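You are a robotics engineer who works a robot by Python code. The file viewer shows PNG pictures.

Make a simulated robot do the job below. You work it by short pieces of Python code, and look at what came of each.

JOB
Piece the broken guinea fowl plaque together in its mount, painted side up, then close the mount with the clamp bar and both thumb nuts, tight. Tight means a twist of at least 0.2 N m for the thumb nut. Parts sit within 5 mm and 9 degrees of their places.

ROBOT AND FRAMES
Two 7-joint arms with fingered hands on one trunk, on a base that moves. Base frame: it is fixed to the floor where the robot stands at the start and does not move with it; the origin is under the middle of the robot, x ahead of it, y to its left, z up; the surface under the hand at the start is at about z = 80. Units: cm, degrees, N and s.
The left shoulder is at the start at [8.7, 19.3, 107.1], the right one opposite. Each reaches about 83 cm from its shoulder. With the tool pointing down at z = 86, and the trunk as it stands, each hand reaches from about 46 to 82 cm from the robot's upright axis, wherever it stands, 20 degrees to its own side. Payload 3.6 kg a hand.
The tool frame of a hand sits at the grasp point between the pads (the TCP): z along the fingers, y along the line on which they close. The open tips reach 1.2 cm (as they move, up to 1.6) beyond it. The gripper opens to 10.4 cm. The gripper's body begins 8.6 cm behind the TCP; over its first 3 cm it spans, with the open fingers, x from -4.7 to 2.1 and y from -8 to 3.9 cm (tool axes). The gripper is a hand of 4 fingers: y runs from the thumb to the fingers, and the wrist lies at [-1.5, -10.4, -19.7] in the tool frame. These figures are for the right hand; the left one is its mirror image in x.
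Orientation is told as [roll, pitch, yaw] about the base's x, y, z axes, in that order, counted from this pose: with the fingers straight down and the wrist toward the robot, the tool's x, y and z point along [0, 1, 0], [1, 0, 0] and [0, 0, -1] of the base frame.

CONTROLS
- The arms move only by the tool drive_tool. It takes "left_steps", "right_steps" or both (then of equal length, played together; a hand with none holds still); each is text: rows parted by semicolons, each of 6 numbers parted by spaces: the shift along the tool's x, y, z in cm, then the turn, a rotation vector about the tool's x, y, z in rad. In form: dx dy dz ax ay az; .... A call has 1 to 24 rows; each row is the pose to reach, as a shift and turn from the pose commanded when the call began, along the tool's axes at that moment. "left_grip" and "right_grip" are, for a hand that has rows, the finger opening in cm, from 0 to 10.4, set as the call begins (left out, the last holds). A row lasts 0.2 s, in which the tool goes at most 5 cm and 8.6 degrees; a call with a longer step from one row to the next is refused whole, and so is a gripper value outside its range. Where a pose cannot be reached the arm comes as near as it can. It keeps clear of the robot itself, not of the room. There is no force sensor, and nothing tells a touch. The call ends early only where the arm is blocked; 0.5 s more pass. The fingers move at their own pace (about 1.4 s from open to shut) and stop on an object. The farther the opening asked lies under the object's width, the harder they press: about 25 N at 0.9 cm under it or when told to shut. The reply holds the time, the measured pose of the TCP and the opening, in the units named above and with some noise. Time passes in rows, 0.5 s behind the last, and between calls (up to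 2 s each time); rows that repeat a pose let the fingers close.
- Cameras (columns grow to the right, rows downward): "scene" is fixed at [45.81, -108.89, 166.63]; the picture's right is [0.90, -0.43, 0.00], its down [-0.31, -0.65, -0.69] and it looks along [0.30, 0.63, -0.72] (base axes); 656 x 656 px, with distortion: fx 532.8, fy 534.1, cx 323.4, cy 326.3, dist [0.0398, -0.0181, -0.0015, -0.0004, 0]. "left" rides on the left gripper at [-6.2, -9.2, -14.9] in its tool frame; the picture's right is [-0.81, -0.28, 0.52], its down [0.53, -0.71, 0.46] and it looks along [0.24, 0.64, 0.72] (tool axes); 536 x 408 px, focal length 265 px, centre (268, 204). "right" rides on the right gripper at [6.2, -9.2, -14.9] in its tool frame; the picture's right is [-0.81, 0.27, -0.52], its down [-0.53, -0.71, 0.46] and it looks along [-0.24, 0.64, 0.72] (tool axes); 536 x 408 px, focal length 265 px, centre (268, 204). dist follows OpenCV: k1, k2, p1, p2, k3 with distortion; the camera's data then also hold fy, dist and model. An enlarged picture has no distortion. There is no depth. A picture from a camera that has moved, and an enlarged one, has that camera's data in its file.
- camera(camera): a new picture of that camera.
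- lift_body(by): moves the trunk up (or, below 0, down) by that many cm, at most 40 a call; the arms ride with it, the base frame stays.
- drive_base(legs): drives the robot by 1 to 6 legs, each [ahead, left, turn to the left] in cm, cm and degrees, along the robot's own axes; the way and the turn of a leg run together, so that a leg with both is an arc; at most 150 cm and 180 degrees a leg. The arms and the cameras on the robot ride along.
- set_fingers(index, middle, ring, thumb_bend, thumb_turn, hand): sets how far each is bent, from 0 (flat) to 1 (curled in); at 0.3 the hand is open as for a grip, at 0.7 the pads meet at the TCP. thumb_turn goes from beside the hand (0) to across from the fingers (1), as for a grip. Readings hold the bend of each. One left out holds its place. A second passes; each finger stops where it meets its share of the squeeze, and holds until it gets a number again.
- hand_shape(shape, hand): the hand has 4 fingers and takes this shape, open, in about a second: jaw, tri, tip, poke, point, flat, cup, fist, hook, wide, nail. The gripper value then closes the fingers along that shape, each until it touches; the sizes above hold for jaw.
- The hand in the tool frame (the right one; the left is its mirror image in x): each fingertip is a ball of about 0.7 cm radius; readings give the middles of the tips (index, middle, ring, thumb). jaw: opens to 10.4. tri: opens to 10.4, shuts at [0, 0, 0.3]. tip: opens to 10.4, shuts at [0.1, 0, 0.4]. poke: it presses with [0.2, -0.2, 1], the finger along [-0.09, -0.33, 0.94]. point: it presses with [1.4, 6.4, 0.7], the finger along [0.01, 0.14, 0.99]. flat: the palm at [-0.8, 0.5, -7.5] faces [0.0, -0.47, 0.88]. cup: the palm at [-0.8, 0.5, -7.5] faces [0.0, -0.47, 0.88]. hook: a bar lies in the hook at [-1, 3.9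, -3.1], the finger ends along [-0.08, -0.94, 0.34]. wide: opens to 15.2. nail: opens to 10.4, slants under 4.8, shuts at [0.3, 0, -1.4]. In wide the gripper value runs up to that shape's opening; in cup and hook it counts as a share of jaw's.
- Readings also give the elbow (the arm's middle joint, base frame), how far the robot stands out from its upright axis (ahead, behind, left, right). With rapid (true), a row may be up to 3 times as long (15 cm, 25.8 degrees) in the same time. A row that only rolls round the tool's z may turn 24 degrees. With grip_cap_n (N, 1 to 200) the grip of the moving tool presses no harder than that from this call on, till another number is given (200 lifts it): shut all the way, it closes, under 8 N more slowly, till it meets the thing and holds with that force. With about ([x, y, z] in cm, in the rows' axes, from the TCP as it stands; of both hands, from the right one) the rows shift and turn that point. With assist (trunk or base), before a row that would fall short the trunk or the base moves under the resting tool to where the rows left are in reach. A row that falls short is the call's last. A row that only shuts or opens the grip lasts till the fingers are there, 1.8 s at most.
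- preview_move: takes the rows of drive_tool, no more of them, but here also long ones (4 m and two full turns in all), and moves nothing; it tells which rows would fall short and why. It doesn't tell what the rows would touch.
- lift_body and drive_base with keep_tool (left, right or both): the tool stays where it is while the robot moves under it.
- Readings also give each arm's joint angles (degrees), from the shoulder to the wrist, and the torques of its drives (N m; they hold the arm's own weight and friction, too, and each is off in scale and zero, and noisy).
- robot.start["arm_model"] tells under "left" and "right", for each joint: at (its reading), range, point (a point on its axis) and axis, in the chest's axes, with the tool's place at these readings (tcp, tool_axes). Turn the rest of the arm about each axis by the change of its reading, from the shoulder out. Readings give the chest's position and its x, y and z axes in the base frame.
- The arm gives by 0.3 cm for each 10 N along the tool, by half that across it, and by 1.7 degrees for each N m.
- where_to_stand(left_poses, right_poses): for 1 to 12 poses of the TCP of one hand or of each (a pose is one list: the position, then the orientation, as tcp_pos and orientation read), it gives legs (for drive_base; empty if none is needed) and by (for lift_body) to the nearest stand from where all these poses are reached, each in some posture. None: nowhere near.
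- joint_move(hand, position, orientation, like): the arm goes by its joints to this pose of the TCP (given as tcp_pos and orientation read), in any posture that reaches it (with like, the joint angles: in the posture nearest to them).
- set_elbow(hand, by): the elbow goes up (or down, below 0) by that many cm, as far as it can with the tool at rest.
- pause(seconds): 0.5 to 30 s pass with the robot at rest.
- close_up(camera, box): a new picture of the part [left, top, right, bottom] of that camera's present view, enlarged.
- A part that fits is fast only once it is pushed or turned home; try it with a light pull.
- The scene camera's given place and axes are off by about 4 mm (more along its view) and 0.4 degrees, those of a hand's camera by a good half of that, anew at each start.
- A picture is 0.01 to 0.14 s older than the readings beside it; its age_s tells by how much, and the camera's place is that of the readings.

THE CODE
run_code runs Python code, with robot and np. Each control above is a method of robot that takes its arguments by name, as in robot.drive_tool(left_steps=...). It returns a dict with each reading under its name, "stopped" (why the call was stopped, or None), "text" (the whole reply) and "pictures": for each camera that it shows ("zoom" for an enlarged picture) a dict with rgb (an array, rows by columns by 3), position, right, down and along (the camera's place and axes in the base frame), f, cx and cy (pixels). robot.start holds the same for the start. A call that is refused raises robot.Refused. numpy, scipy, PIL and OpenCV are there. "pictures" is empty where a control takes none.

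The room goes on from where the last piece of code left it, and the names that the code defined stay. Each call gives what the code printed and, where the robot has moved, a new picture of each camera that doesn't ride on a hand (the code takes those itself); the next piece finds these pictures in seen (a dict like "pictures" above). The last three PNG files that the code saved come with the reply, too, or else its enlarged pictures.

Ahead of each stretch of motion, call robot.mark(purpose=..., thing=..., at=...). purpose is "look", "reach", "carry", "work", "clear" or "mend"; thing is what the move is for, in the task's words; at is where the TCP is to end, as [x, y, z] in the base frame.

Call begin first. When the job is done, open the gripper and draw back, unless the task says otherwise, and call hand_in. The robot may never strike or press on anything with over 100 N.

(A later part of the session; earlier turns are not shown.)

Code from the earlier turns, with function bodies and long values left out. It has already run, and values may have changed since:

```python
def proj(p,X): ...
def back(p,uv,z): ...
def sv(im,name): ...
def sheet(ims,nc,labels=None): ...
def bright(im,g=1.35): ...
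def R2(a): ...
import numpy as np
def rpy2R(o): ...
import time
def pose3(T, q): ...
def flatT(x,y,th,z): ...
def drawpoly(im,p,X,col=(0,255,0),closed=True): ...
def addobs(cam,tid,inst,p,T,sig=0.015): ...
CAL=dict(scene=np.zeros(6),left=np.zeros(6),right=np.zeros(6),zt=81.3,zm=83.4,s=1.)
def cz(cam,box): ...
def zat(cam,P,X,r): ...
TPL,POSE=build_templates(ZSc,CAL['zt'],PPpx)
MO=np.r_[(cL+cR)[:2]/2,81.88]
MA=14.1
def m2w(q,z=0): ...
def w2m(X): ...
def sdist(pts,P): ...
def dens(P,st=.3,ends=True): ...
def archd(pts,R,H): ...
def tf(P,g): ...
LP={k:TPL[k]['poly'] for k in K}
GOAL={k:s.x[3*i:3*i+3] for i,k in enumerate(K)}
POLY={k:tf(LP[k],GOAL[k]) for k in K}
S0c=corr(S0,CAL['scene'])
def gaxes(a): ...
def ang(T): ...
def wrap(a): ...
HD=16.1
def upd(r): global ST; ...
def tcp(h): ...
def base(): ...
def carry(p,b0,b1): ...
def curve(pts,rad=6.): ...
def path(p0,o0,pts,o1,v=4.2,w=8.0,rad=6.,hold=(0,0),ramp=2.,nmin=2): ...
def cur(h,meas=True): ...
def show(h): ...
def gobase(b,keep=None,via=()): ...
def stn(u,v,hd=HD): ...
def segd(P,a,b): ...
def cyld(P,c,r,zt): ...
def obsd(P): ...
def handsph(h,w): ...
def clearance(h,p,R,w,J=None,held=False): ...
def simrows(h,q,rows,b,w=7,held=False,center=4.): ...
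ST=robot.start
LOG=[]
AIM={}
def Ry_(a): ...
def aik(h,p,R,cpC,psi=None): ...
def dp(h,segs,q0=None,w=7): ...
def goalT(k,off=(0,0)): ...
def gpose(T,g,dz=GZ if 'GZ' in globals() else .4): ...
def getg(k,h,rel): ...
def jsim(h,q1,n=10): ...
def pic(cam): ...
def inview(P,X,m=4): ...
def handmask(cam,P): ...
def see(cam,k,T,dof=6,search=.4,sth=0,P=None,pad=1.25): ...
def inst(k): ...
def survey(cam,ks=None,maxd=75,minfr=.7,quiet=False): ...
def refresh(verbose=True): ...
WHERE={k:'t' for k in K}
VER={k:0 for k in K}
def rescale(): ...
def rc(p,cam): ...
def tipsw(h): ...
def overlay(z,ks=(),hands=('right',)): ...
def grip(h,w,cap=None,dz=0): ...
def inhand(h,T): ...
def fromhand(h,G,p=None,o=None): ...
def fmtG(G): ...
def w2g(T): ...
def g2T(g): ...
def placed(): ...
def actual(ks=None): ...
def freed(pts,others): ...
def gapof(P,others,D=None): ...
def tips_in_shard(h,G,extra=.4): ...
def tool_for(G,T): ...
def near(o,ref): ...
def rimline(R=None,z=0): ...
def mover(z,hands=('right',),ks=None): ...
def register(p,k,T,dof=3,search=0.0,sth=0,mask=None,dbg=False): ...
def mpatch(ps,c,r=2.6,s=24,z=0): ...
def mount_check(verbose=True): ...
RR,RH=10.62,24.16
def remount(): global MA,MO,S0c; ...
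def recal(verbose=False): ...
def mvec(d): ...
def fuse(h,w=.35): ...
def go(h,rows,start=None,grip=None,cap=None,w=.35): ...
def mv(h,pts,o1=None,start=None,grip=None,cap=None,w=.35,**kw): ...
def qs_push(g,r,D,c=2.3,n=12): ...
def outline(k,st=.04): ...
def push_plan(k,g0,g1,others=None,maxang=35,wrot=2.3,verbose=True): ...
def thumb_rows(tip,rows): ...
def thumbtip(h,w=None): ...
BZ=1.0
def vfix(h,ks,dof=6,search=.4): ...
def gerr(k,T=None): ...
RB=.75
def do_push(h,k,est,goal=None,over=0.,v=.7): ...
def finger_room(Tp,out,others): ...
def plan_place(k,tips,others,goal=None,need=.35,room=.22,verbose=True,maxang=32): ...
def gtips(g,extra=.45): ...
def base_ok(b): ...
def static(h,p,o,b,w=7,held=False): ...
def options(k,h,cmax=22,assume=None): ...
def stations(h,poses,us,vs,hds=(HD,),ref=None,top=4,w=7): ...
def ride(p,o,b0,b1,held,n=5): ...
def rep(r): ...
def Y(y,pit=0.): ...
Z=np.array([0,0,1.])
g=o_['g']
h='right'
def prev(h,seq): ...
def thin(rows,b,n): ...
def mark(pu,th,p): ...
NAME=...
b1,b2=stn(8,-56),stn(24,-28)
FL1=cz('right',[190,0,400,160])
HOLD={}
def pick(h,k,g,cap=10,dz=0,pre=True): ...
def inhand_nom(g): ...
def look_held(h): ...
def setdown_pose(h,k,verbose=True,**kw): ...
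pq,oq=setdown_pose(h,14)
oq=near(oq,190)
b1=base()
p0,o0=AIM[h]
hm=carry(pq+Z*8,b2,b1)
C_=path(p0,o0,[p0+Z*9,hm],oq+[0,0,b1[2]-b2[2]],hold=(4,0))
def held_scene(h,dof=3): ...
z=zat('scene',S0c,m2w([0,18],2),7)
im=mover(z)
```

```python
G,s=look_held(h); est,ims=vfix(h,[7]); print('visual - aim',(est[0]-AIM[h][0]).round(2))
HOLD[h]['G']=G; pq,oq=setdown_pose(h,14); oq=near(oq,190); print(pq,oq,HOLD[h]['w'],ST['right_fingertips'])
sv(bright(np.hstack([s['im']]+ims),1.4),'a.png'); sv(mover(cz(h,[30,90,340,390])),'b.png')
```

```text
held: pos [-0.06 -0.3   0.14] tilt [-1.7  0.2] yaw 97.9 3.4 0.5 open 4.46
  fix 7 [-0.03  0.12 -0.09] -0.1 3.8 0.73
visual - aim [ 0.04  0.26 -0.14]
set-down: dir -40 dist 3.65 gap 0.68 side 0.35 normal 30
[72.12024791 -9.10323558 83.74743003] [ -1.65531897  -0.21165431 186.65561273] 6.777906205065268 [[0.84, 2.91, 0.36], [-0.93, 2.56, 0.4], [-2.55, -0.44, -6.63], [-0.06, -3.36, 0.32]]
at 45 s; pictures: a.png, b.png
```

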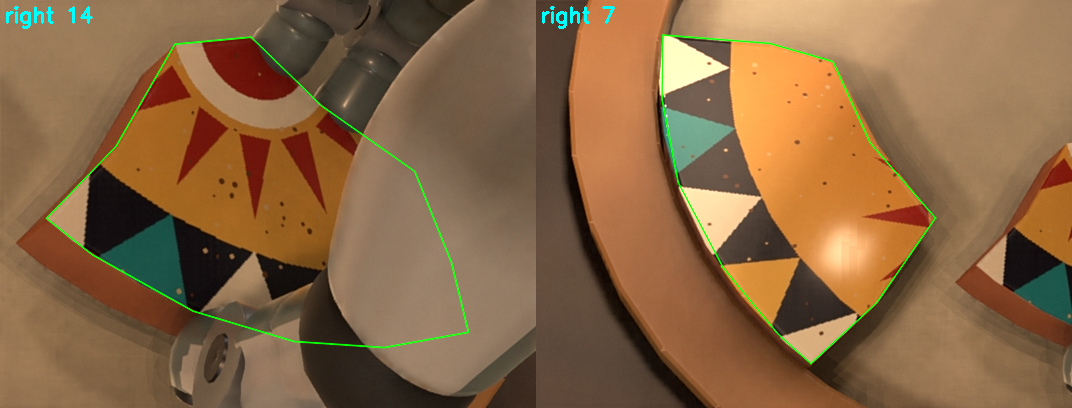

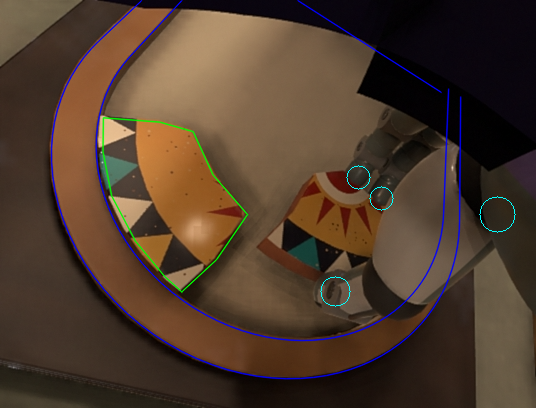

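```python
open('push2.py','w').write('''
def setdown_pose(h,k,verbose=True,**kw):
    H=HOLD[h]; G=H['G']; tp=np.array(ST[h+'_fingertips'])[[0,1,3]]; w=2*np.abs(tp[:,1]).max()-1.56+.95; y=w/2+.78
    t=np.array([[.88,y,.35],[-.88,y,.35],[0,-y,.3]]); tips=((t-G[1])@G[0])[:,:2]
    pl=plan_place(k,tips,list(actual().values()),verbose=verbose,**kw); T=g2T(GOAL[k]+np.r_[pl['off'],0]); pq,oq=tool_for(G,T)
    oq[:2]=0; pq=T[1]-rpy2R(oq)@G[1]; H.update(w=w,T=T,pl=pl); return pq,near(oq,AIM[h][1][2])
def push_plan2(k,g0,g1,others,verbose=True):
    D,N=outline(k); B=D+RB*N; ok=sdist(B,LP[k])>RB-.01; B=B[ok]; N=N[ok]; d=R2(g0[2]).T@(g1[:2]-g0[:2]); d/=np.linalg.norm(d); best=None
    for i in range(len(B)):
        if N[i]@d>-.5: continue
        js=(i+np.arange(10,90))%len(B); j=js[np.abs(np.linalg.norm(B[js]-B[i],axis=1)-1.76).argmin()]; mid=(B[i]+B[j])/2
        e=np.cross(d,mid-RB*(N[i]+N[j])/2); a=np.degrees(np.arccos(np.clip(-N[[i,j]]@d,-1,1))); nm=N[i]+N[j]; am=np.degrees(np.arccos(np.clip(-nm@d/np.linalg.norm(nm),-1,1)))
        bs=np.vstack([tf(B[[i,j]],g0),tf(B[[i,j]],g1)]); js2=(np.array([[i],[j]])+np.arange(-6,7))%len(B); kink=np.abs(np.cross(N[js2],N[[i,j]][:,None])).max()
        c=abs(e)+max(0,a.max()-25)*.02+am*.008+kink*.5+max(0,1.0-freed(bs,others).min())*2
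        if best is None or c<best['c']:
            t=B[j]-B[i]; n=np.array([t[1],-t[0]]); n/=np.linalg.norm(n); a0=np.degrees(np.arctan2(n[1],n[0]))
            best=dict(c=c,e=e,a=a,b0=tf(mid,g0),b1=tf(mid,g1),y0=MA-90+a0+np.degrees(g0[2]),y1=MA-90+a0+np.degrees(g1[2]))
    if verbose: print('push2: off line %.2f normals %s len %.2f yaw %.1f -> %.1f c %.2f'%(best['e'],best['a'].round(),np.linalg.norm(best['b1']-best['b0']),best['y0'],best['y1'],best['c']))
    return best
def nomtip(h,which,w=None):
    w=GRIPW[h] if w is None else w
    return np.array([0,-(w/2+.78),.3]) if which=='thumb' else np.array([0,w/2+.77,.37])
GRIPW={}
def oth(k): return [P for j,P in actual().items() if j!=k]
def pplan(k,which,goal=None,verbose=True):
    g1=GOAL[k] if goal is None else goal
    return push_plan(k,w2g(POSE[k]),g1,oth(k),verbose=verbose) if which=='thumb' else push_plan2(k,w2g(POSE[k]),g1,oth(k),verbose=verbose)
def relook(h,k,refs,T0=None,search=.5,scene=True,sth=0):
    """pose of shard k in the mount and the hand's true place, from both cameras and the neighbours"""
    T0=T0 or POSE[k]; P=pic(h); p,o=cur(h); ims=[]; ds=[]; ws=[]; das=[]
    for j in refs:
        if j==k or not inview(P,POSE[j][1][None],20): continue
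        s=see(h,j,POSE[j],P=P,search=.2)
        if s is None or s['fr']<.3 or s['e']>6.5: continue
        d=POSE[j][1]-back(s['z'],proj(s['z'],s['T'][1]),(POSE[j][1][2]+s['T'][1][2])/2); ds.append(d); das.append(wrap(ang(POSE[j])-ang(s['T']))); ws.append(s['fr']); ims.append(s['im'])
        print('   ref',j,d.round(2),round(das[-1],1),round(s['e'],1),round(s['fr'],2))
    s=see(h,k,T0,P=P,search=search,sth=sth); s2=see('scene',k,(T0[0],np.r_[T0[1][:2],CAL['zm']]),dof=3,search=search,sth=sth) if scene else None
    okh=s is not None and s['fr']>.22 and s['e']<7.5 and abs(s['T'][1][2]-CAL['zm'])<.6; oks=s2 is not None and s2['fr']>.4 and s2['e']<6 and np.linalg.norm(s2['T'][1]-T0[1])<search+.8
    if s: print('   hand ',gerr(k,s['T']),'dz %.2f'%(s['T'][1][2]-CAL['zm']),round(s['e'],1),round(s['fr'],2),'' if okh else '(not used)'); ims.insert(0,s['im'])
    if s2: print('   scene',gerr(k,s2['T']),round(s2['e'],1),round(s2['fr'],2),'' if oks else '(not used)'); ims.insert(1,s2['im'])
    if ims: sv(bright(sheet(ims[:6],3),1.3),'a.png')
    if okh: X=back(s['z'],proj(s['z'],s['T'][1]),(CAL['zm']+s['T'][1][2])/2)
    if okh and oks: ds.append(s2['T'][1]-X); ws.append(1.5); das.append(wrap(ang(s2['T'])-ang(s['T'])))
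    ds.append((AIM[h][0]-p)*.4); das.append(0); ws.append(.15)
    d=np.average(ds,0,ws); da=np.average(das,0,ws)
    if okh and oks: c=(X+d+s2['T'][1])/2; a=ang(s2['T'])+wrap(ang(s['T'])+da-ang(s2['T']))/2
    elif okh: c=X+d; a=ang(s['T'])+da
    elif oks: c=s2['T'][1]; a=ang(s2['T'])
    else: raise RuntimeError('shard not seen')
    POSE[k]=flatT(c[0],c[1],a,CAL['zm']); VER[k]+=1; print('  shard',k,'off goal',gerr(k),'hand true-aim',(p+d-AIM[h][0]).round(2))
    return (p+d,o)
def set_down(h,k,est=None,press=.05):
    pq,oq=setdown_pose(h,k); H=HOLD[h]; p0=(est or AIM[h])[0]
    mv(h,[[pq[0],pq[1],min(p0[2],pq[2]+1.7)],pq-Z*press],oq,start=est,v=1.0,rad=.5,w=0)
    grip(h,H['w']); GRIPW[h]=H['w']; WHERE[k]='m'; POSE[k]=H['T']; VER[k]+=1
def stand_behind(h,k,which,est,pitch=None,yaw=None,gap=.45,goal=None):
    """tip the hand about the pushing tip and bring that tip behind the shard, at table level"""
    pl=pplan(k,which,goal); tip=nomtip(h,which); p0,o0=est; o0=near(o0,AIM[h][1][2]); b=p0+rpy2R(o0)@tip
    L=GRIPW[h]+1.55; pitch=pitch or np.degrees(np.arcsin(2.15/L)); pitch=-pitch if which=='thumb' else pitch
    d=pl['b1']-pl['b0']; d/=np.linalg.norm(d); o1=near(Y(pl['y0'] if which!='thumb' else o0[2] if yaw is None else yaw,pitch),o0[2]); bs=m2w(pl['b0']-d*gap,BZ)
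    oa=Y(o0[2],pitch*.42); ob=Y(o0[2],pitch*.82); ax=rpy2R(o0)[:,1]*(-1 if which=='thumb' else 1); ba=np.r_[(b+ax*.05)[:2],MO[2]+BZ]
    rows=[(ba,oa),(ba,ob)]+path(ba,ob,[bs],o1,v=1.)
    Pk=tf(LP[k],w2g(POSE[k])); pts=w2m(np.array([ba+t*(bs-ba) for t in np.linspace(0,1,9)])); c1=sdist(pts,Pk).min(); c2=freed(pts,oth(k)).min()
    print('  tip path: shift %.2f, distance to shard %.2f, to others %.2f, yaw %.1f -> %.1f'%(np.linalg.norm(bs-ba),c1,c2,o0[2],o1[2]))
    if c1<RB+.03: raise RuntimeError('tip path touches the shard')
    go(h,thumb_rows(tip,rows),start=(p0,o0),w=0)
def push_home(h,k,which,est,goal=None,frac=1.,over=0.,v=.8):
    pl=pplan(k,which,goal); tip=nomtip(h,which); p0,o0=est; o0=near(o0,AIM[h][1][2]); b=p0+rpy2R(o0)@tip
    d=pl['b1']-pl['b0']; L=np.linalg.norm(d); d/=L; gap=pl['b0']-w2m(b); print('  tip gap along %.2f across %.2f height %.2f'%(gap@d,np.cross(d,gap),b[2]-MO[2]))
    oa=o0.copy(); ob=o0.copy()
    if which!='thumb': oa=near(Y(pl['y0'],o0[1]),o0[2]); ob=near(Y(pl['y0']+frac*(pl['y1']-pl['y0']),o0[1]),o0[2])
    ba=m2w(pl['b0']-d*min(.1,.4*(gap@d)),BZ); be=m2w(pl['b0']+d*(L*frac+over),BZ)
    rows=([(ba,oa)] if gap@d>.15 else [])+path(ba,oa,[be],ob,v=v,ramp=1.5)
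    go(h,thumb_rows(tip,rows),start=(p0,o0),w=0)
    g0=w2g(POSE[k]); g1=GOAL[k] if goal is None else goal; return g2T(g0+frac*(g1-g0))
''')
exec(open('push2.py').read())
set_down(h,14,est)
mark('work',NAME[14]+': push it home',m2w(GOAL[14][:2],2.5))
est=relook(h,14,[7]); pl=pplan(14,'fingers')
```

```text
set-down: dir -40 dist 3.05 gap 0.69 side 0.35 normal 30
t=45.8 right [72.65 -9.56 83.77] [2.000e-01 1.000e-01 1.867e+02] err [ 0.03  0.06 -0.07] [0.3 0.2 0.1] open 4.45 q [ 115   17  -84   82  117 -102 -102] elb [ 75. -35. 103.]
t=47.2 right [72.63 -9.55 83.77] [-1.000e-01 -3.000e-01  1.866e+02] err [ 0.01  0.07 -0.07] [ 0.  -0.2  0. ] open 6.18 q [ 115   17  -84   82  117 -102 -102] elb [ 75. -35. 103.]
[[0.89, 3.73, 0.39], [-0.88, 3.83, 0.43], [-2.51, -0.64, -5.69], [0.0, -3.89, 0.25]]
   ref 7 [-0.09  0.25 -0.05] 0.0 2.8 0.71
   hand  [-1.72 -2.32  0.31] dz 0.03 2.7 0.59 
   scene [-2.03 -2.34 -3.42] 13.6 0.43 (not used)
  shard 14 off goal [-1.94 -2.36  0.31] hand true-aim [-0.06  0.28 -0.11]
push2: off line -0.08 normals [30. 30.] len 3.05 yaw -175.3 -> -175.6 c 0.42
at 47 s; pictures: scene, a.png
```

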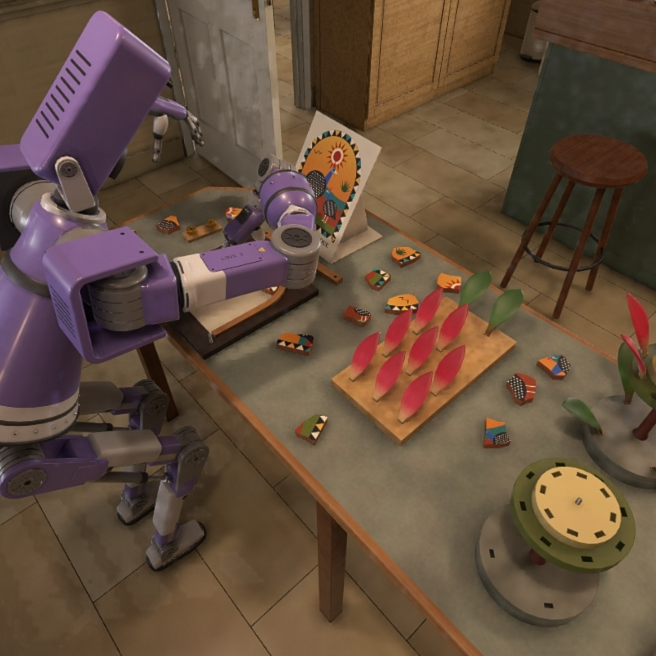

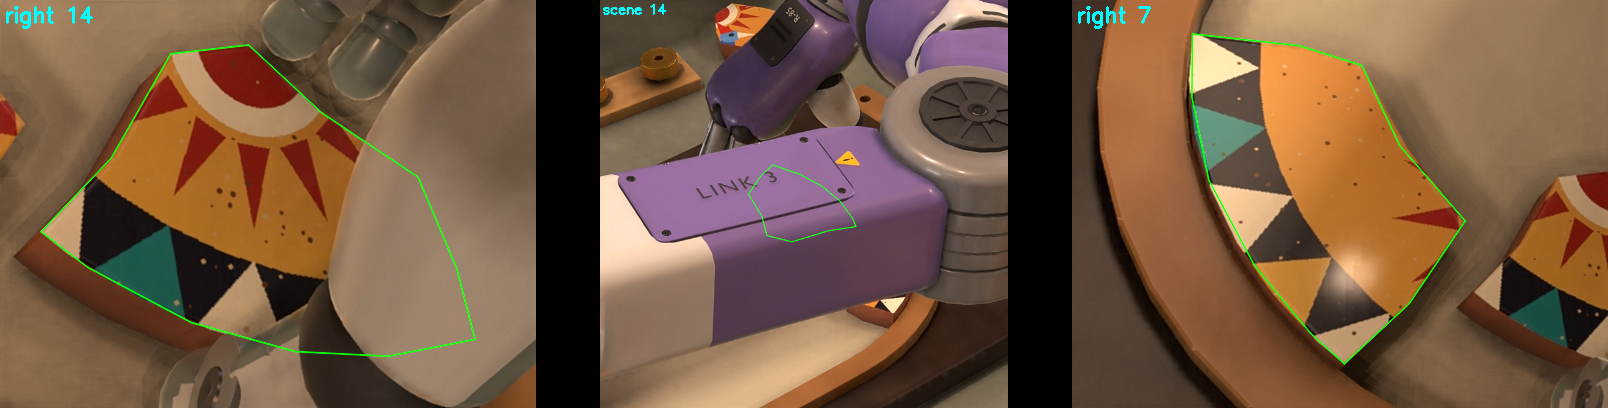

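```python
stand_behind(h,14,'fingers',est)
sv(pic(h)['rgb'],'b.png')
try: est=relook(h,14,[7],search=.2)
except Exception as e: print(e)
```

```text
push2: off line -0.08 normals [30. 30.] len 3.05 yaw -175.3 -> -175.6 c 0.42
  tip path: shift 1.82, distance to shard 1.14, to others 5.12, yaw 186.6 -> 184.7
t=48.7 right [72.93 -7.97 84.82] [  0.   16.4 184.7] err [0.05 0.07 0.12] [ 0.  -0.1  0. ] open 6.18 q [119  18 -86  94 106 -94 -92] elb [ 75. -35. 105.]
   ref 7 [-0.    0.28 -0.04] -0.1 1.7 0.84
   hand  [-1.72 -2.42  0.38] dz 0.09 2.4 0.8 
   scene [-1.21 -2.51  3.41] 12.7 0.43 (not used)
  shard 14 off goal [-1.95 -2.37  0.28] hand true-aim [0.04 0.3  0.08]
at 49 s; pictures: scene, b.png, a.png
```

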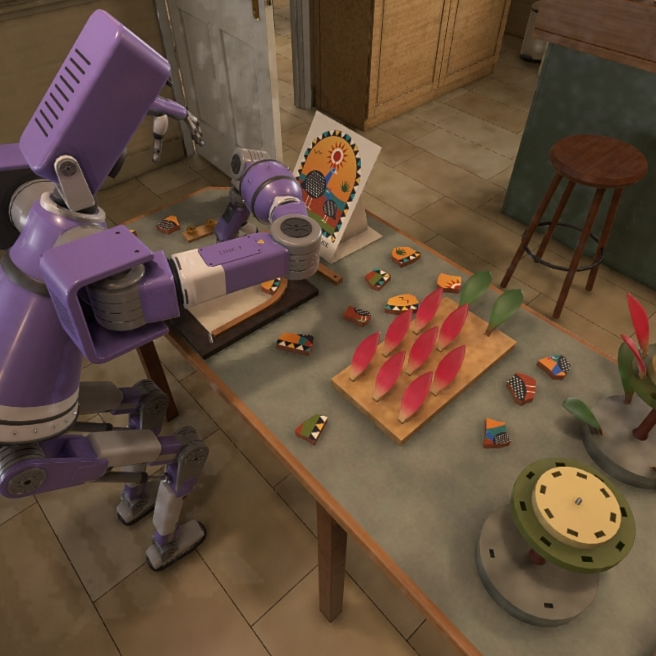

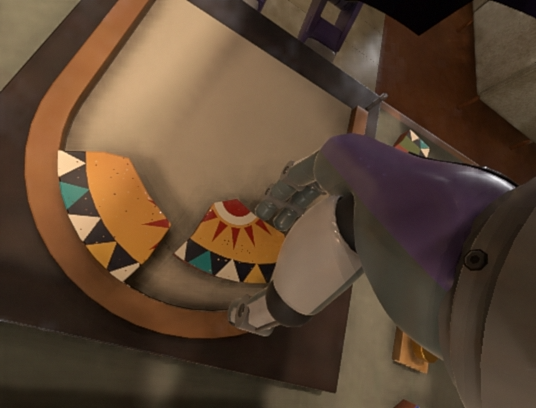

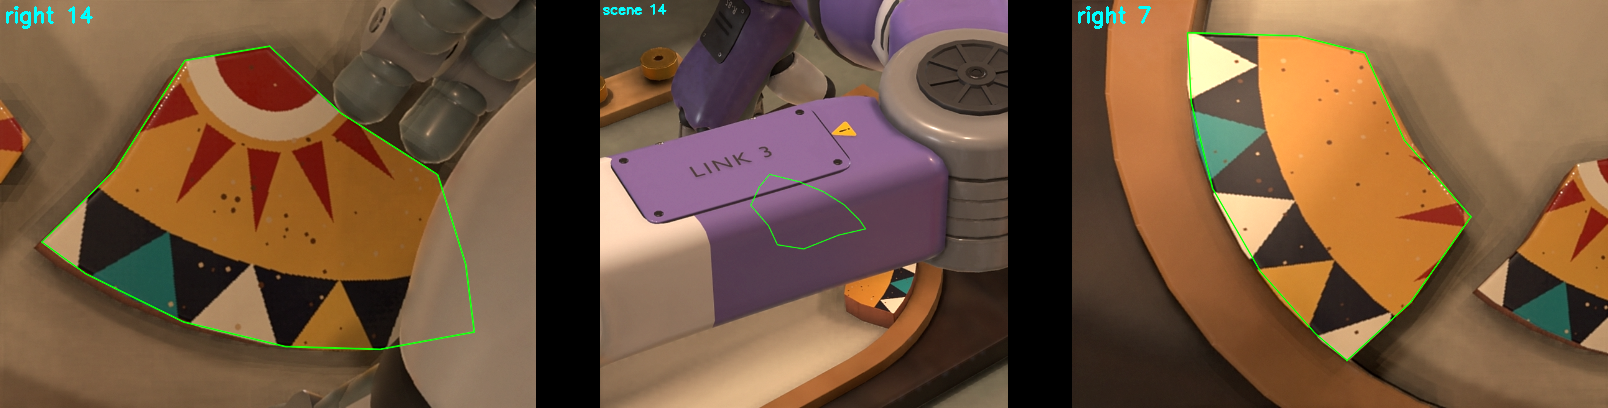

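```python
Tn=push_home(h,14,'fingers',est,frac=.68); print('expected',gerr(14,Tn))
est=relook(h,14,[7],T0=Tn,scene=False); pl=pplan(14,'fingers'); b=est[0]+rpy2R(est[1])@nomtip(h,'fingers'); print(w2m(b)-pl['b0'],est[1])
```

```text
push2: off line -0.08 normals [30. 30.] len 3.07 yaw -175.3 -> -175.6 c 0.42
  tip gap along 0.34 across -0.07 height 1.18
t=50.2 right [74.96 -8.93 84.48] [-1.000e-01  1.630e+01  1.847e+02] err [-0.09  0.21 -0.04] [-0.1 -0.2  0.2] open 6.2 q [119  20 -86  92 106 -95 -96] elb [ 75. -36. 105.]
expected [-0.63 -0.76  0.09]
   ref 7 [ 0.08  0.11 -0.02] -0.1 2.5 0.78
   hand  [-1.06 -0.8   3.38] dz 0.04 3.0 0.76 
  shard 14 off goal [-1.13 -0.72  3.27] hand true-aim [-0.02  0.29 -0.05]
push2: off line 0.00 normals [ 7. 51.] len 1.35 yaw -199.8 -> -203.1 c 0.76
[ 1.86565301 -0.58863692] [-1.000e-01  1.630e+01  1.847e+02]
at 50 s; pictures: scene, a.png
```

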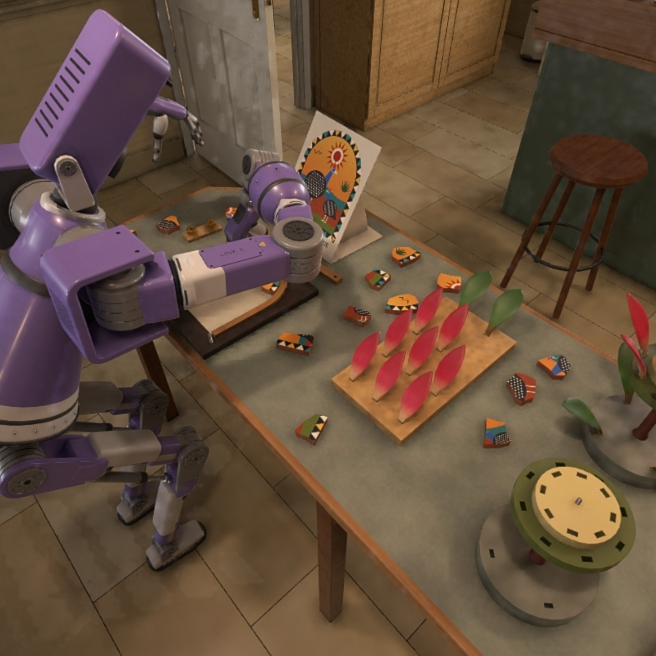

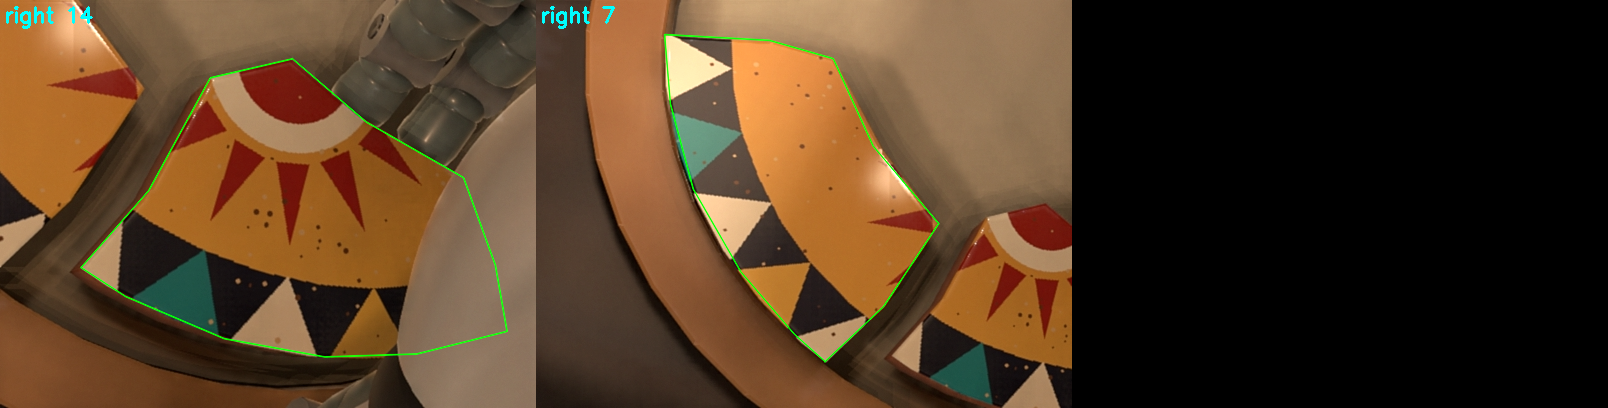

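```python
open('sim.py','w').write('''
from scipy.optimize import nnls
def nearpts(pts,P):
    a=P; e=np.roll(P,-1,0)-a; d=pts[:,None]-a; t=np.clip((d*e).sum(-1)/(e*e).sum(-1),0,1); v=d-t[...,None]*e; D=np.hypot(v[...,0],v[...,1]); i=D.argmin(1); r=np.arange(len(pts))
    en=np.stack([e[:,1],-e[:,0]],1)/np.linalg.norm(e,axis=1)[:,None]; v=v[r,i]; D=D[r,i]; t=t[r,i]; inner=(t>0)&(t<1)
    en2=np.where((t>=1)[:,None],en[i]+en[(i+1)%len(P)],np.where((t<=0)[:,None],en[i]+en[i-1],en[i])); sg=np.where((v*en2).sum(1)<0,-1,1)
    n=np.where(inner[:,None],en[i],v*sg[:,None]/(D[:,None]+1e-12)); return D*sg,n,pts-v
def simpush(k,g0,balls,others,mu=.3,mup=.3,c=2.3,rb=None,step=.12):
    """balls: (waypoints, nballs, 2). others: {j: pose}, they can be pushed. returns poses and the squeeze left over"""
    rb=rb or RB; ids=[k]+list(others); G=np.array([g0]+[others[j] for j in others],float); nb=len(ids); Mi=np.concatenate([np.array([1,1,1/c**2])*(1 if i==0 else .4) for i in range(nb)])
    tr=[]
    for a,b in zip(balls[:-1],balls[1:]):
        n=max(1,int(np.ceil(np.linalg.norm(b-a,axis=1).max()/step))); tr+=[a+(b-a)*t for t in np.arange(1,n+1)/n]
    B=balls[0]; sq=0; pairs=None
    for it,Bn in enumerate(tr):
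        W_=[tf(LP[j],g) for j,g in zip(ids,G)]; rows=[]; bs=[]
        def add(i,j,pt,n,phi,m,dv=None):
            t=np.array([-n[1],n[0]])
            for f in (n+m*t,n-m*t):
                r=np.zeros(3*nb)
                if i is not None: q=pt-G[i,:2]; r[3*i:3*i+3]=f[0],f[1],q[0]*f[1]-q[1]*f[0]
                if j is not None: q=pt-G[j,:2]; r[3*j:3*j+3]=-f[0],-f[1],-(q[0]*f[1]-q[1]*f[0])
                rows.append(r); bs.append(phi+(0 if dv is None else f@dv))
        for i in range(nb):
            if np.linalg.norm(B-G[i,:2],axis=1).min()>6.5: continue
            D,n,pt=nearpts(B,W_[i])
            for a in np.nonzero(D-rb<step*1.6)[0]: add(None,i,pt[a],n[a],D[a]-rb,mu,Bn[a]-B[a])
        if not rows: B=Bn; continue
        for i in range(nb):
            P=W_[i]; D=archd(P,RR,RH); cy=RH-RR
            for a in np.nonzero((D<step*1.6)&(P[:,1]>.1))[0]:
                n=-np.array([P[a,0],max(P[a,1]-cy,0)]); add(i,None,P[a],n/np.linalg.norm(n),max(D[a],-.0 if it==0 or i else D[a]),mup)
            for j in range(nb):
                if j==i or np.linalg.norm(G[i,:2]-G[j,:2])>9.5: continue
                D,n,pt=nearpts(P,W_[j])
                for a in np.nonzero(D<step*1.6)[0]: add(i,j,P[a],n[a],max(D[a],0) if i and j else D[a],mup)
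        J=np.array(rows); b=np.array(bs); A=(J*Mi)@J.T+np.eye(len(b))*2e-3; L=np.linalg.cholesky(A)
        lam=nnls(L.T,-np.linalg.solve(L,b),maxiter=2000)[0]; G=G+(Mi*(J.T@lam)).reshape(-1,3); B=Bn
    sq=max(0,rb-nearpts(B,tf(LP[k],G[0]))[0].min())
    return dict(zip(ids,G)),sq
def ballsat(b,yaw,which):
    if which=='thumb': return np.array([b])
    a=np.radians(yaw-MA+90); ex=np.array([-np.sin(a),np.cos(a)]); return np.array([b+.88*ex,b-.88*ex])
def nbrs(k,r=1.2): D=dens(POLY[k],.5); return {j:w2g(POSE[j]) for j in placed() if j!=k and sdist(D,POLY[j]).min()<r}
def fg(d): return np.array([d[0],d[1],np.degrees(d[2])]).round(2)
''')
exec(open('sim.py').read())
g0=GOAL[14]+[-1.95,-2.37,np.radians(.28)]; pl0=push_plan2(14,g0,GOAL[14],oth(14)); bend=w2m(b); d=pl0['b1']-pl0['b0']; print(bend-(pl0['b0']+.68*d))
for rb in (.7,.8):
  for mu in (.05,.15,.3,.45,.6):
    t0=time.time(); G_,sq=simpush(14,g0,np.array([ballsat(pl0['b0']-.1*d,184.7,'f'),ballsat(bend,184.7,'f')]),nbrs(14),mu=mu,rb=rb); print(rb,mu,fg(G_[14]-GOAL[14]),round(sq,2),round(time.time()-t0,2))
```

```text
push2: off line -0.08 normals [30. 30.] len 3.07 yaw -175.3 -> -175.6 c 0.42
[ 0.00456136 -0.07406944]
0.7 0.05 [-1.42 -0.69  2.48] 0 0.03
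0.7 0.15 [-1.3  -0.72  1.9 ] 0 0.03
0.7 0.3 [-1.1  -0.78  0.91] 0 0.03
0.7 0.45 [-0.92 -0.82  0.31] 0 0.03
0.7 0.6 [-0.68 -0.87  0.31] 0.0 0.03
0.8 0.05 [-1.35 -0.6   2.5 ] 0.0 0.03
0.8 0.15 [-1.27 -0.62  1.85] 0 0.04
0.8 0.3 [-1.07 -0.68  0.86] 0 0.03
0.8 0.45 [-0.86 -0.73  0.31] 0 0.03
0.8 0.6 [-0.6  -0.78  0.31] 0.0 0.03
at 50 s; pictures: none, as the robot has not moved
```

```python
open('opt.py','w').write('''
RB=.78
NZ=[(0,0,.3,0),(.09,.04,.22,.06),(-.09,-.04,.38,-.06),(.05,-.08,.38,.06),(-.05,.08,.22,-.06)]
def unit(a): return np.array([np.cos(a),np.sin(a)])
def perr(g,j): d=g-GOAL[j]; return np.sqrt(d[0]**2+d[1]**2+(2.5*d[2])**2)
def push_start(k,g0,x,which,gap=.3):
    P=tf(LP[k],g0); d=unit(x[2]); ts=np.arange(-.5,10,.04); B=ballsat(x[:2],x[3],which); D=np.min([sdist(b-ts[:,None]*d,P) for b in B],0); hit=np.nonzero(D<RB+gap*.8)[0]
    if len(hit)==0: return None
    return x[:2]-ts[min(hit[-1]+1,len(ts)-1)]*d
def push_eval(k,g0,x,which,nb,nz=NZ,full=False,S=None,back=None):
    S=push_start(k,g0,x,which) if S is None else S
    if S is None: return 9.
    Bs=np.vstack([ballsat(S+t*(x[:2]-S),x[3],which) for t in (0,.5,1)]); ot=[tf(LP[j],g) for j,g in nb.items()]; pen=3*max(0,RB+.15-freed(Bs,ot).min()); es=[]; out=[]
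    if back is not None:
        pen+=3*max(0,.9-freed(Bs+.5*back,[]).min())+3*max([0]+[.95-sdist(Bs+1.0*back,P).min() for P in ot])
    for dx,dy,mu,dyaw in nz:
        o=np.array([dx,dy]); G_,sq=simpush(k,g0,np.array([ballsat(S+o,x[3]+dyaw*35,which),ballsat(x[:2]+o,x[3]+dyaw*35,which)]),nb,mu=mu,step=.15)
        es.append(perr(G_[k],k)+.7*sum(perr(G_[j],j)-perr(nb[j],j) for j in nb)+sq); out.append((G_,sq))
    if full: return out,S
    return .6*np.mean(es)+.4*np.max(es)+pen
def opt_push(k,which,yaw0,g0=None,nb=None,at=None,yspan=25,verbose=True,fixS=None,n=70):
    g0=w2g(POSE[k]) if g0 is None else g0; nb=nbrs(k) if nb is None else nb; D,N=outline(k,.15); d=GOAL[k][:2]-g0[:2]; d/=np.linalg.norm(d)+1e-9; C=[]
    def bk(y): return unit(np.radians(y-MA+90))*(-1 if which=='thumb' else 1)
    def cost(x,nz=NZ):
        S=push_start(k,g0,x,which) if fixS is None else fixS
        if S is None: return 9.
        return push_eval(k,g0,x,which,nb,nz,S=S,back=bk(x[3]))+(0 if at is None else .012*np.linalg.norm(S-at))+.0008*abs(x[3]-yaw0)+max(0,abs(x[3]-yaw0)-yspan)*.05
    P1=tf(LP[k],GOAL[k])
    for r,nn in zip(D,N):
        dd=tf(r,GOAL[k])-tf(r,g0)
        if (R2(g0[2])@nn)@dd>-.45*np.linalg.norm(dd): continue
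        for y in ([yaw0] if which=='thumb' else yaw0+np.linspace(-yspan,yspan,7)):
            E=tf(r+RB*nn,GOAL[k]); u=dd/np.linalg.norm(dd)
            if which!='thumb':
                ts=np.arange(-1,1.5,.02); Dm=np.min([sdist(b-ts[:,None]*u,P1) for b in ballsat(E,y,which)],0); hit=np.nonzero(Dm<RB)[0]
                if len(hit)==0: continue
                E=E-ts[hit[-1]]*u
            x=np.r_[E,np.arctan2(u[1],u[0]),y]
            if np.abs(np.cross(u,E-GOAL[k][:2]))>1.6 and np.linalg.norm(GOAL[k][:2]-g0[:2])>1: continue
            C.append((cost(x,NZ[:1]),x))
    C.sort(key=lambda c:c[0]); C=sorted([(cost(x),x) for _,x in C[:8]],key=lambda c:c[0]); c,x=C[0]; rg=np.random.default_rng(1)
    for i in range(n):
        sc=1 if i<n*.6 else .4; u=unit(x[2]); y=x+np.r_[(u*rg.normal()*.05+np.array([-u[1],u[0]])*rg.normal()*.14),rg.normal()*.06*(fixS is None),rg.normal()*3*(which!='thumb')]*sc
        cy=cost(y)
        if cy<c: c,x=cy,y
    out,S=push_eval(k,g0,x,which,nb,full=True,S=fixS)
    if verbose: print('  push %s: start %s end %s yaw %.1f cost %.2f'%(which,S.round(2),x[:2].round(2),x[3],c),'->',[fg(G_[k]-GOAL[k]).tolist() for G_,sq in out[:3]],'squeeze %.2f'%max(sq for _,sq in out),{j:fg(out[0][0][j]-GOAL[j]).tolist() for j in nb if np.abs(out[0][0][j]-nb[j]).max()>.02})
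    return dict(S=S,E=x[:2],yaw=x[3],c=c,pred=out[0][0],which=which,x=x)
''')
exec(open('opt.py').read())
t0=time.time(); pu=opt_push(14,'fingers',184.7,at=w2m(b),yspan=30); print(time.time()-t0, w2m(b))
```

```text
push fingers: start [-5.33 17.73] end [-4.11 18.8 ] yaw 156.3 cost 0.10 -> [[-0.01, -0.0, -0.03], [0.04, 0.05, 0.12], [-0.05, -0.06, -0.21]] squeeze 0.00 {}
10.145636796951294 [-3.43224239 17.64152551]
at 50 s; pictures: none, as the robot has not moved
```

```python
open('push3.py','w').write('''
def tip_route(k,b0,y0,S,y1,which):
    """level route of the pushing tip round the shard; None if blocked"""
    Pk=tf(LP[k],w2g(POSE[k])); ot=oth(k); c=w2g(POSE[k])[:2]; d0=sdist(ballsat(b0,y0,which),Pk).min(); best=None
    def outw(b):
        n=nearpts(np.array([b]),Pk)[1][0]; return n
    for r in (0,.25,.5,.8,1.2,1.8,2.5):
        mid=(b0+S)/2; mid=mid+outw(mid)*max(0,(RB+r)-sdist(mid[None],Pk)[0])
        via=[S] if r==0 else [b0+outw(b0)*min(r,.6),mid+outw(mid)*.1,S+outw(S)*max(0,min(r-.4,.4)),S]
        P,s=curve([np.r_[b0,0]]+[np.r_[v,0] for v in via],.6); ok=True
        for p,t in zip(P[::12,:2],s[::12]/s[-1]):
            B=ballsat(p,y0+(y1-y0)*t,which)
            if sdist(B,Pk).min()<min(RB+.16,d0-.02+t*s[-1]*.3) or freed(B,ot).min()<min(RB+.12,freed(ballsat(b0,y0,which),ot).min()-.02): ok=False; break
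        if ok: return via
    return None
def to_start(h,k,pu,est,pitch=None,tilt=True):
    which=pu['which']; tip=nomtip(h,which); p0,o0=est; o0=near(o0,AIM[h][1][2]); b=p0+rpy2R(o0)@tip; rows=[]
    pitch=pitch or np.degrees(np.arcsin(2.15/(GRIPW[h]+1.55))); pitch=-pitch if which=='thumb' else pitch; o1=near(Y(pu['yaw'],pitch),o0[2])
    if abs(o0[1]-pitch)>6:
        b=np.r_[b[:2],MO[2]+BZ]; rows=[(b,Y(o0[2],pitch*.42)),(b,Y(o0[2],pitch*.82))]; o0=rows[-1][1]
    via=tip_route(k,w2m(b),o0[2],pu['S'],o1[2],which)
    if via is None: raise RuntimeError('no level route')
    rows+=path(b,o0,[m2w(v,BZ) for v in via],o1,v=1.2,rad=.6,ramp=1.5)
    return rows,(p0,near(est[1],AIM[h][1][2]))
def push_rows(h,pu,b,o,frac=1.,v=.8):
    return path(b,o,[m2w(pu['S']+frac*(pu['E']-pu['S']),BZ)],o,v=v,ramp=1.5)
def tippos(h,est,which): return est[0]+rpy2R(est[1])@nomtip(h,which)
''')
exec(open('push3.py').read())
rows,st_=to_start(h,14,pu,est); print([w2m(r[0]).round(2).tolist() for r in rows])
go(h,thumb_rows(nomtip(h,'fingers'),rows),start=st_,w=0); print(ST['right_fingertips'])
est=relook(h,14,[7],scene=False,search=.2); b=tippos(h,est,'fingers'); print(w2m(b)-pu['S'],b[2]-MO[2])
```

```text
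[[-3.46, 17.43], [-3.99, 17.12], [-4.64, 17.24], [-5.22, 17.57], [-5.33, 17.73]]
t=51.5 right [74.38 -8.88 84.55] [  0.2  16.6 156.3] err [-0.02  0.12 -0.09] [0.1 0.1 0.2] open 6.2 q [120  23 -86  96 105 -86 -68] elb [ 75. -38. 105.]
[[0.9, 3.63, 0.42], [-0.88, 3.83, 0.43], [-2.51, -0.64, -5.69], [0.0, -3.89, 0.25]]
   ref 7 [ 0.02  0.17 -0.06] -0.1 1.4 0.91
   hand  [-0.98 -0.77  3.43] dz 0.13 3.3 0.72 
  shard 14 off goal [-1.13 -0.72  3.37] hand true-aim [ 0.    0.26 -0.14]
[0.03361284 0.02646164] 0.8900647552108865
at 52 s; pictures: scene, a.png
```

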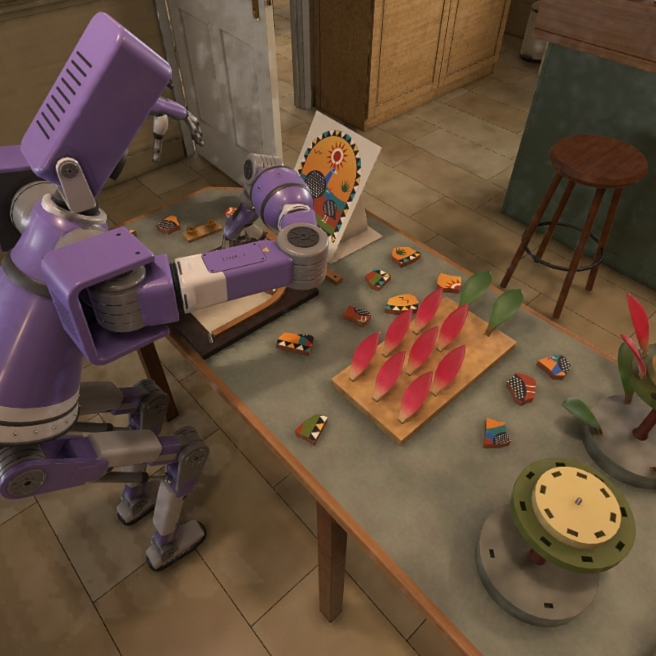

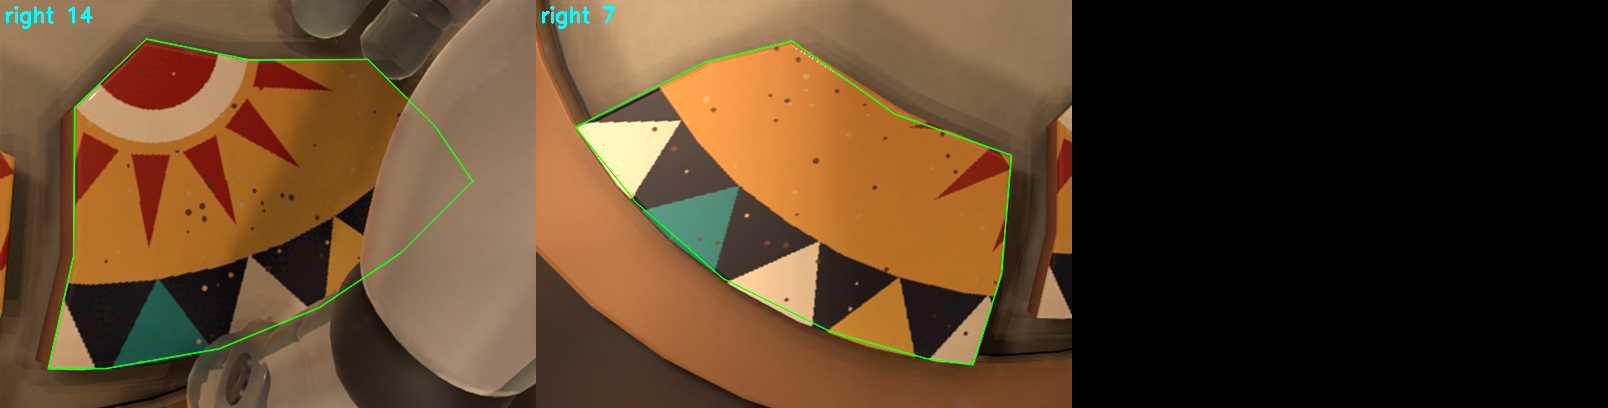

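```python
def skew(h):
    t=np.array(ST[h+'_fingertips']); return (1 if h=='right' else -1)*np.degrees(np.arctan((t[1,1]-t[0,1])*.6/1.76))
def shove(h,k,pu,est,frac=1.,v=.8):
    which=pu['which']; p0,o0=est; o0=near(o0,AIM[h][1][2]); b=tippos(h,est,which); o1=near(Y(pu['yaw']-(skew(h) if which!='thumb' else 0),o0[1]),o0[2])
    d=pu['E']-pu['S']; L=np.linalg.norm(d); d/=L; al=(w2m(b)-pu['S'])@d; print('  tip along %.2f across %.2f height %.2f'%(al,np.cross(d,w2m(b)-pu['S']),b[2]-MO[2]))
    ba=m2w(pu['S']+d*max(al,.15),BZ); rows=[(ba,o1)] if al<.1 else []
    rows+=path(ba,o1,[m2w(pu['S']+d*L*frac,BZ)],o1,v=v,ramp=1.5); go(h,thumb_rows(nomtip(h,which),rows),start=(p0,o0),w=0)
    G_,_=simpush(k,w2g(POSE[k]),np.array([ballsat(pu['S'],pu['yaw'],which),ballsat(pu['S']+d*L*frac,pu['yaw'],which)]),nbrs(k)); print('  expected',fg(G_[k]-GOAL[k])); return g2T(G_[k])
Tn=shove(h,14,pu,est); est=relook(h,14,[7],T0=Tn,scene=False,search=.3); sv(mover(cz(h,[60,100,360,370])),'b.png')
```

```text
tip along 0.04 across -0.00 height 0.89
t=52.8 right [75.55 -9.98 84.76] [ -0.4  16.5 152.4] err [-0.04  0.14  0.01] [-0.3 -0.   0.2] open 6.2 q [119  26 -85  96 105 -85 -67] elb [ 75. -39. 105.]
  expected [-0.01 -0.   -0.03]
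   ref 7 [ 0.03  0.16 -0.02] -0.1 1.5 0.9
   hand  [ 0.14  0.02 -0.14] dz 0.02 3.2 0.72 
  shard 14 off goal [ 0.02  0.07 -0.21] hand true-aim [-0.01  0.27 -0.01]
at 53 s; pictures: scene, a.png, b.png
```

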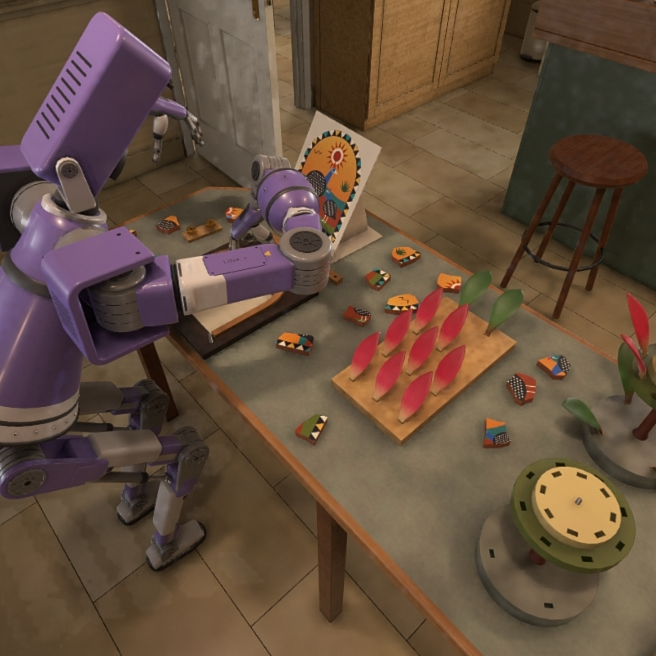

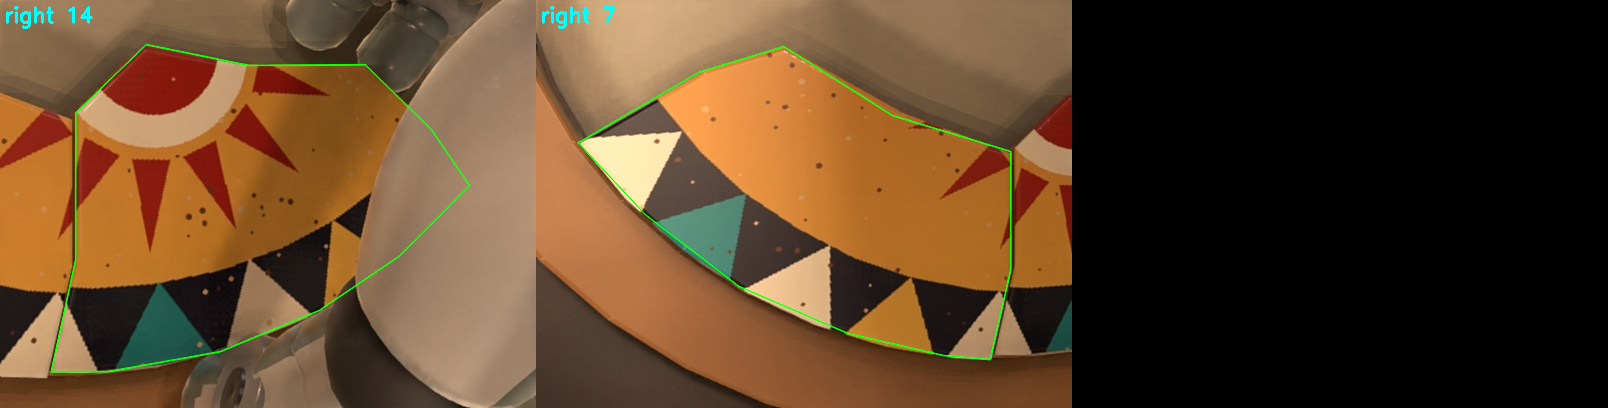

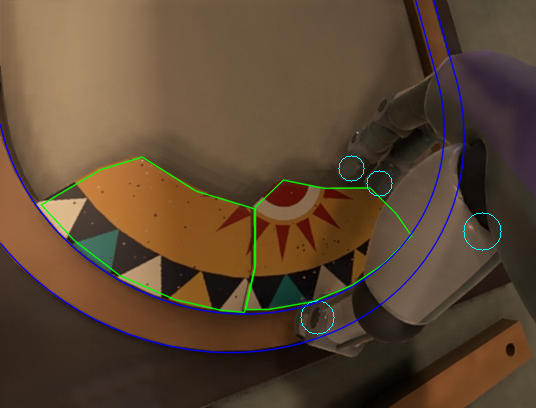

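```python
# the forearm has a bulge of about 7.5 cm radius, 12 to 18 cm from the elbow
src=open('mot.py').read().replace("r=np.r_[r,6,5.5,5.5,5,6]","r=np.r_[r,6,5,7.5,6.5,6]"); open('mot.py','w').write(src); exec(src)
for hh in ('right','left'):
  for k,asm in ((11,[7,14]),(12,[7,14,11])):
    print('==',hh,k); op=options(k,hh,assume=asm)
    for o_ in op:
        print(wrap(o_['g']['a']-90),'pick',stations(hh,[(o_['pp'],[0,0,o_['yp']]),(o_['pp']+[0,0,8],[0,0,o_['yp']])],(26,31,35),range(-60,-24,5),hds=(HD,HD-15),top=3),
      'place',stations(hh,[(o_['pq'],[0,0,o_['yq']])],range(4,33,4),range(-54,-5,6),ref=stn(30,-45),top=2))
```

```text
== right 11
a=-110 c=10 w=5.0 | pick yaw(rel)   64 hand clear 1.1 | place yaw -112 push dir  12 dist 4.6 gap 1.21 side 0.37 normal 14
a=  65 c= 4 w=5.0 | pick yaw(rel) -121 hand clear 0.9 | place yaw   63 push dir  15 dist 4.6 gap 1.40 side 0.32 normal 12
-110 pick [(15, 35, -25, 16.1), (15, 35, -30, 16.1), (15, 35, -35, 16.1)] place [(19, 32, -24, 16.1), (17, 28, -24, 16.1)]
65 pick [(7, 35, -45, 16.1), (7, 31, -25, 1.1000000000000014), (7, 35, -40, 16.1)] place [(23, 28, -48, 16.1), (20, 28, -42, 16.1)]
== right 12
a= 160 c= 9 w=5.4 | pick yaw(rel)  117 hand clear -0.2 | place yaw  158 push dir   8 dist 3.2 gap 1.12 side 0.42 normal 21
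a=-100 c=14 w=4.6 | pick yaw(rel) -143 hand clear 0.7 | place yaw -102 push dir  42 dist 3.1 gap 1.57 side 0.62 normal 10
a= -15 c= 6 w=5.4 | pick yaw(rel)  -58 hand clear -0.5 | place yaw  -17 push dir  18 dist 3.2 gap 1.57 side 0.61 normal 15
a=  80 c=12 w=4.7 | pick yaw(rel)   37 hand clear 0.5 | place yaw   78 push dir  45 dist 3.4 gap 1.63 side 0.58 normal 13
160 pick [] place [(28, 32, -42, 16.1), (28, 28, -42, 16.1)]
-100 pick [] place [(17, 32, -30, 16.1), (16, 28, -24, 16.1)]
-15 pick [] place [(22, 16, -36, 16.1), (25, 12, -36, 16.1)]
80 pick [(7, 35, -25, 16.1), (7, 35, -40, 16.1), (7, 35, -45, 16.1)] place [(24, 28, -48, 16.1), (23, 24, -42, 16.1)]
== left 11
a=-110 c=10 w=5.0 | pick yaw(rel)   64 hand clear 1.2 | place yaw -112 push dir  12 dist 4.6 gap 1.21 side 0.37 normal 14
a=  65 c= 4 w=5.0 | pick yaw(rel) -121 hand clear 0.7 | place yaw   63 push dir  15 dist 4.6 gap 1.40 side 0.32 normal 12
-110 pick [(11, 31, -50, 1.1000000000000014), (10, 26, -50, 1.1000000000000014), (6, 35, -55, 16.1)] place [(24, 24, -42, 16.1), (28, 24, -48, 16.1)]
65 pick [(10, 35, -45, 16.1), (10, 35, -50, 16.1), (10, 35, -55, 16.1)] place [(21, 8, -54, 16.1), (23, 4, -54, 16.1)]
== left 12
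a= 160 c= 9 w=5.4 | pick yaw(rel)  117 hand clear -0.2 | place yaw  158 push dir   8 dist 3.2 gap 1.12 side 0.42 normal 21
a=-100 c=14 w=4.6 | pick yaw(rel) -143 hand clear -0.3 | place yaw -102 push dir  42 dist 3.1 gap 1.57 side 0.62 normal 10
a= -15 c= 6 w=5.4 | pick yaw(rel)  -58 hand clear -0.2 | place yaw  -17 push dir  18 dist 3.2 gap 1.57 side 0.61 normal 15
a=  80 c=12 w=4.7 | pick yaw(rel)   37 hand clear 0.5 | place yaw   78 push dir  45 dist 3.4 gap 1.63 side 0.58 normal 13
160 pick [] place [(22, 28, -42, 16.1), (24, 28, -36, 16.1)]
-100 pick [] place [(21, 24, -42, 16.1), (23, 24, -48, 16.1)]
-15 pick [] place [(20, 12, -36, 16.1), (26, 8, -42, 16.1)]
80 pick [(2, 35, -55, 16.1), (1, 31, -50, 1.1000000000000014)] place [(18, 4, -54, 16.1), (17, 8, -54, 16.1)]
at 53 s; pictures: none, as the robot has not moved
```

```python
def retreat_pt(h,pu,up=4.):
    d=pu['E']-pu['S']; d/=np.linalg.norm(d); return AIM[h][0]-mvec(d)*.7+Z*up
p0,o0=AIM[h]; pr=retreat_pt(h,pu,3.)
mark('clear',NAME[14],pr+Z*10)
mv(h,[pr],Y(o0[2]-12,6),v=2.,hold=(1,0))
AIM['left']=tcp('left'); zb={x:tcp(x)[0] for x in AIM}
upd(robot.lift_body(by=10)); print(ST['text'])
for x in AIM: AIM[x]=(cur(x)[0],cur(x)[1])
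ims=survey('scene',[7,14],minfr=.6)+survey(h,[7,14],minfr=.6); recal(); print(gerr(7),gerr(14))
```

```text
t=54.3 right [75.01 -9.53 87.73] [1.000e-01 5.800e+00 1.403e+02] err [-0.    0.19 -0.02] [ 0.1 -0.2  0.1] open 6.2 q [118  30 -80  95 113 -81 -60] elb [ 75. -41. 105.]
time: 56.0
left_tcp_pos: [65.74, 11.91, 114.13]
left_orientation: [-0.1, 0.0, 15.7]
left_opening: 10.36
left_shape: jaw
left_bend: [0.3, 0.3, 0.3, 0.3, 0.97]
left_fingertips: [[-0.55, 5.74, 0.29], [0.99, 5.89, 0.43], [2.8, 6.03, -0.07], [-0.04, -5.9, 0.15]]
left_joint angles: [104.0, 55.2, -33.4, 130.4, 75.8, -114.8, 58.4]
left_joint torques: [11.27, 2.96, 4.59, -0.97, -0.45, 0.38, 0.06]
left_elbow: [43.81, 29.44, 114.7]
right_tcp_pos: [75.03, -9.43, 97.68]
right_orientation: [0.1, 6.2, 140.2]
right_opening: 6.2
right_shape: tri
right_bend: [0.46, 0.47, 0.95, 0.46, 1.0]
right_fingertips: [[0.9, 3.63, 0.42], [-0.89, 3.7, 0.45], [-2.51, -0.64, -5.69], [0.0, -3.89, 0.25]]
right_joint angles: [94.6, 21.3, -53.6, 90.9, 95.2, -101.4, -58.0]
right_joint torques: [11.43, 0.44, 4.87, 1.48, 0.63, 0.11, 0.11]
right_elbow: [72.29, -38.3, 106.94]
trunk travel left (down, up): [-40.4, 13.2]
robot x, y, heading: [30.61, -20.4, 15.4]
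stands out: [57.4, 26.0, 51.6, 36.0]
chest position: [35.47, -18.93, 118.11]
chest axes: [[0.851, 0.2387, -0.4677], [-0.2701, 0.9628, 0.0], [0.4503, 0.1263, 0.8839]]
scene 7?(-0.28,0.00,dz-0.48,4.2|0.48) 14?(1.19,0.32,dz-0.51,6.7|0.45)
right 7?(-0.18,-0.22,dz-0.04,-1.8|0.60) 14?(0.82,-0.34,dz0.14,2.2|0.45)
[-0.03  0.13 -0.21] [ 0.02  0.07 -0.2 ]
at 56 s; pictures: scene, 365_zoom.png, 367_zoom.png, 368_zoom.png
```

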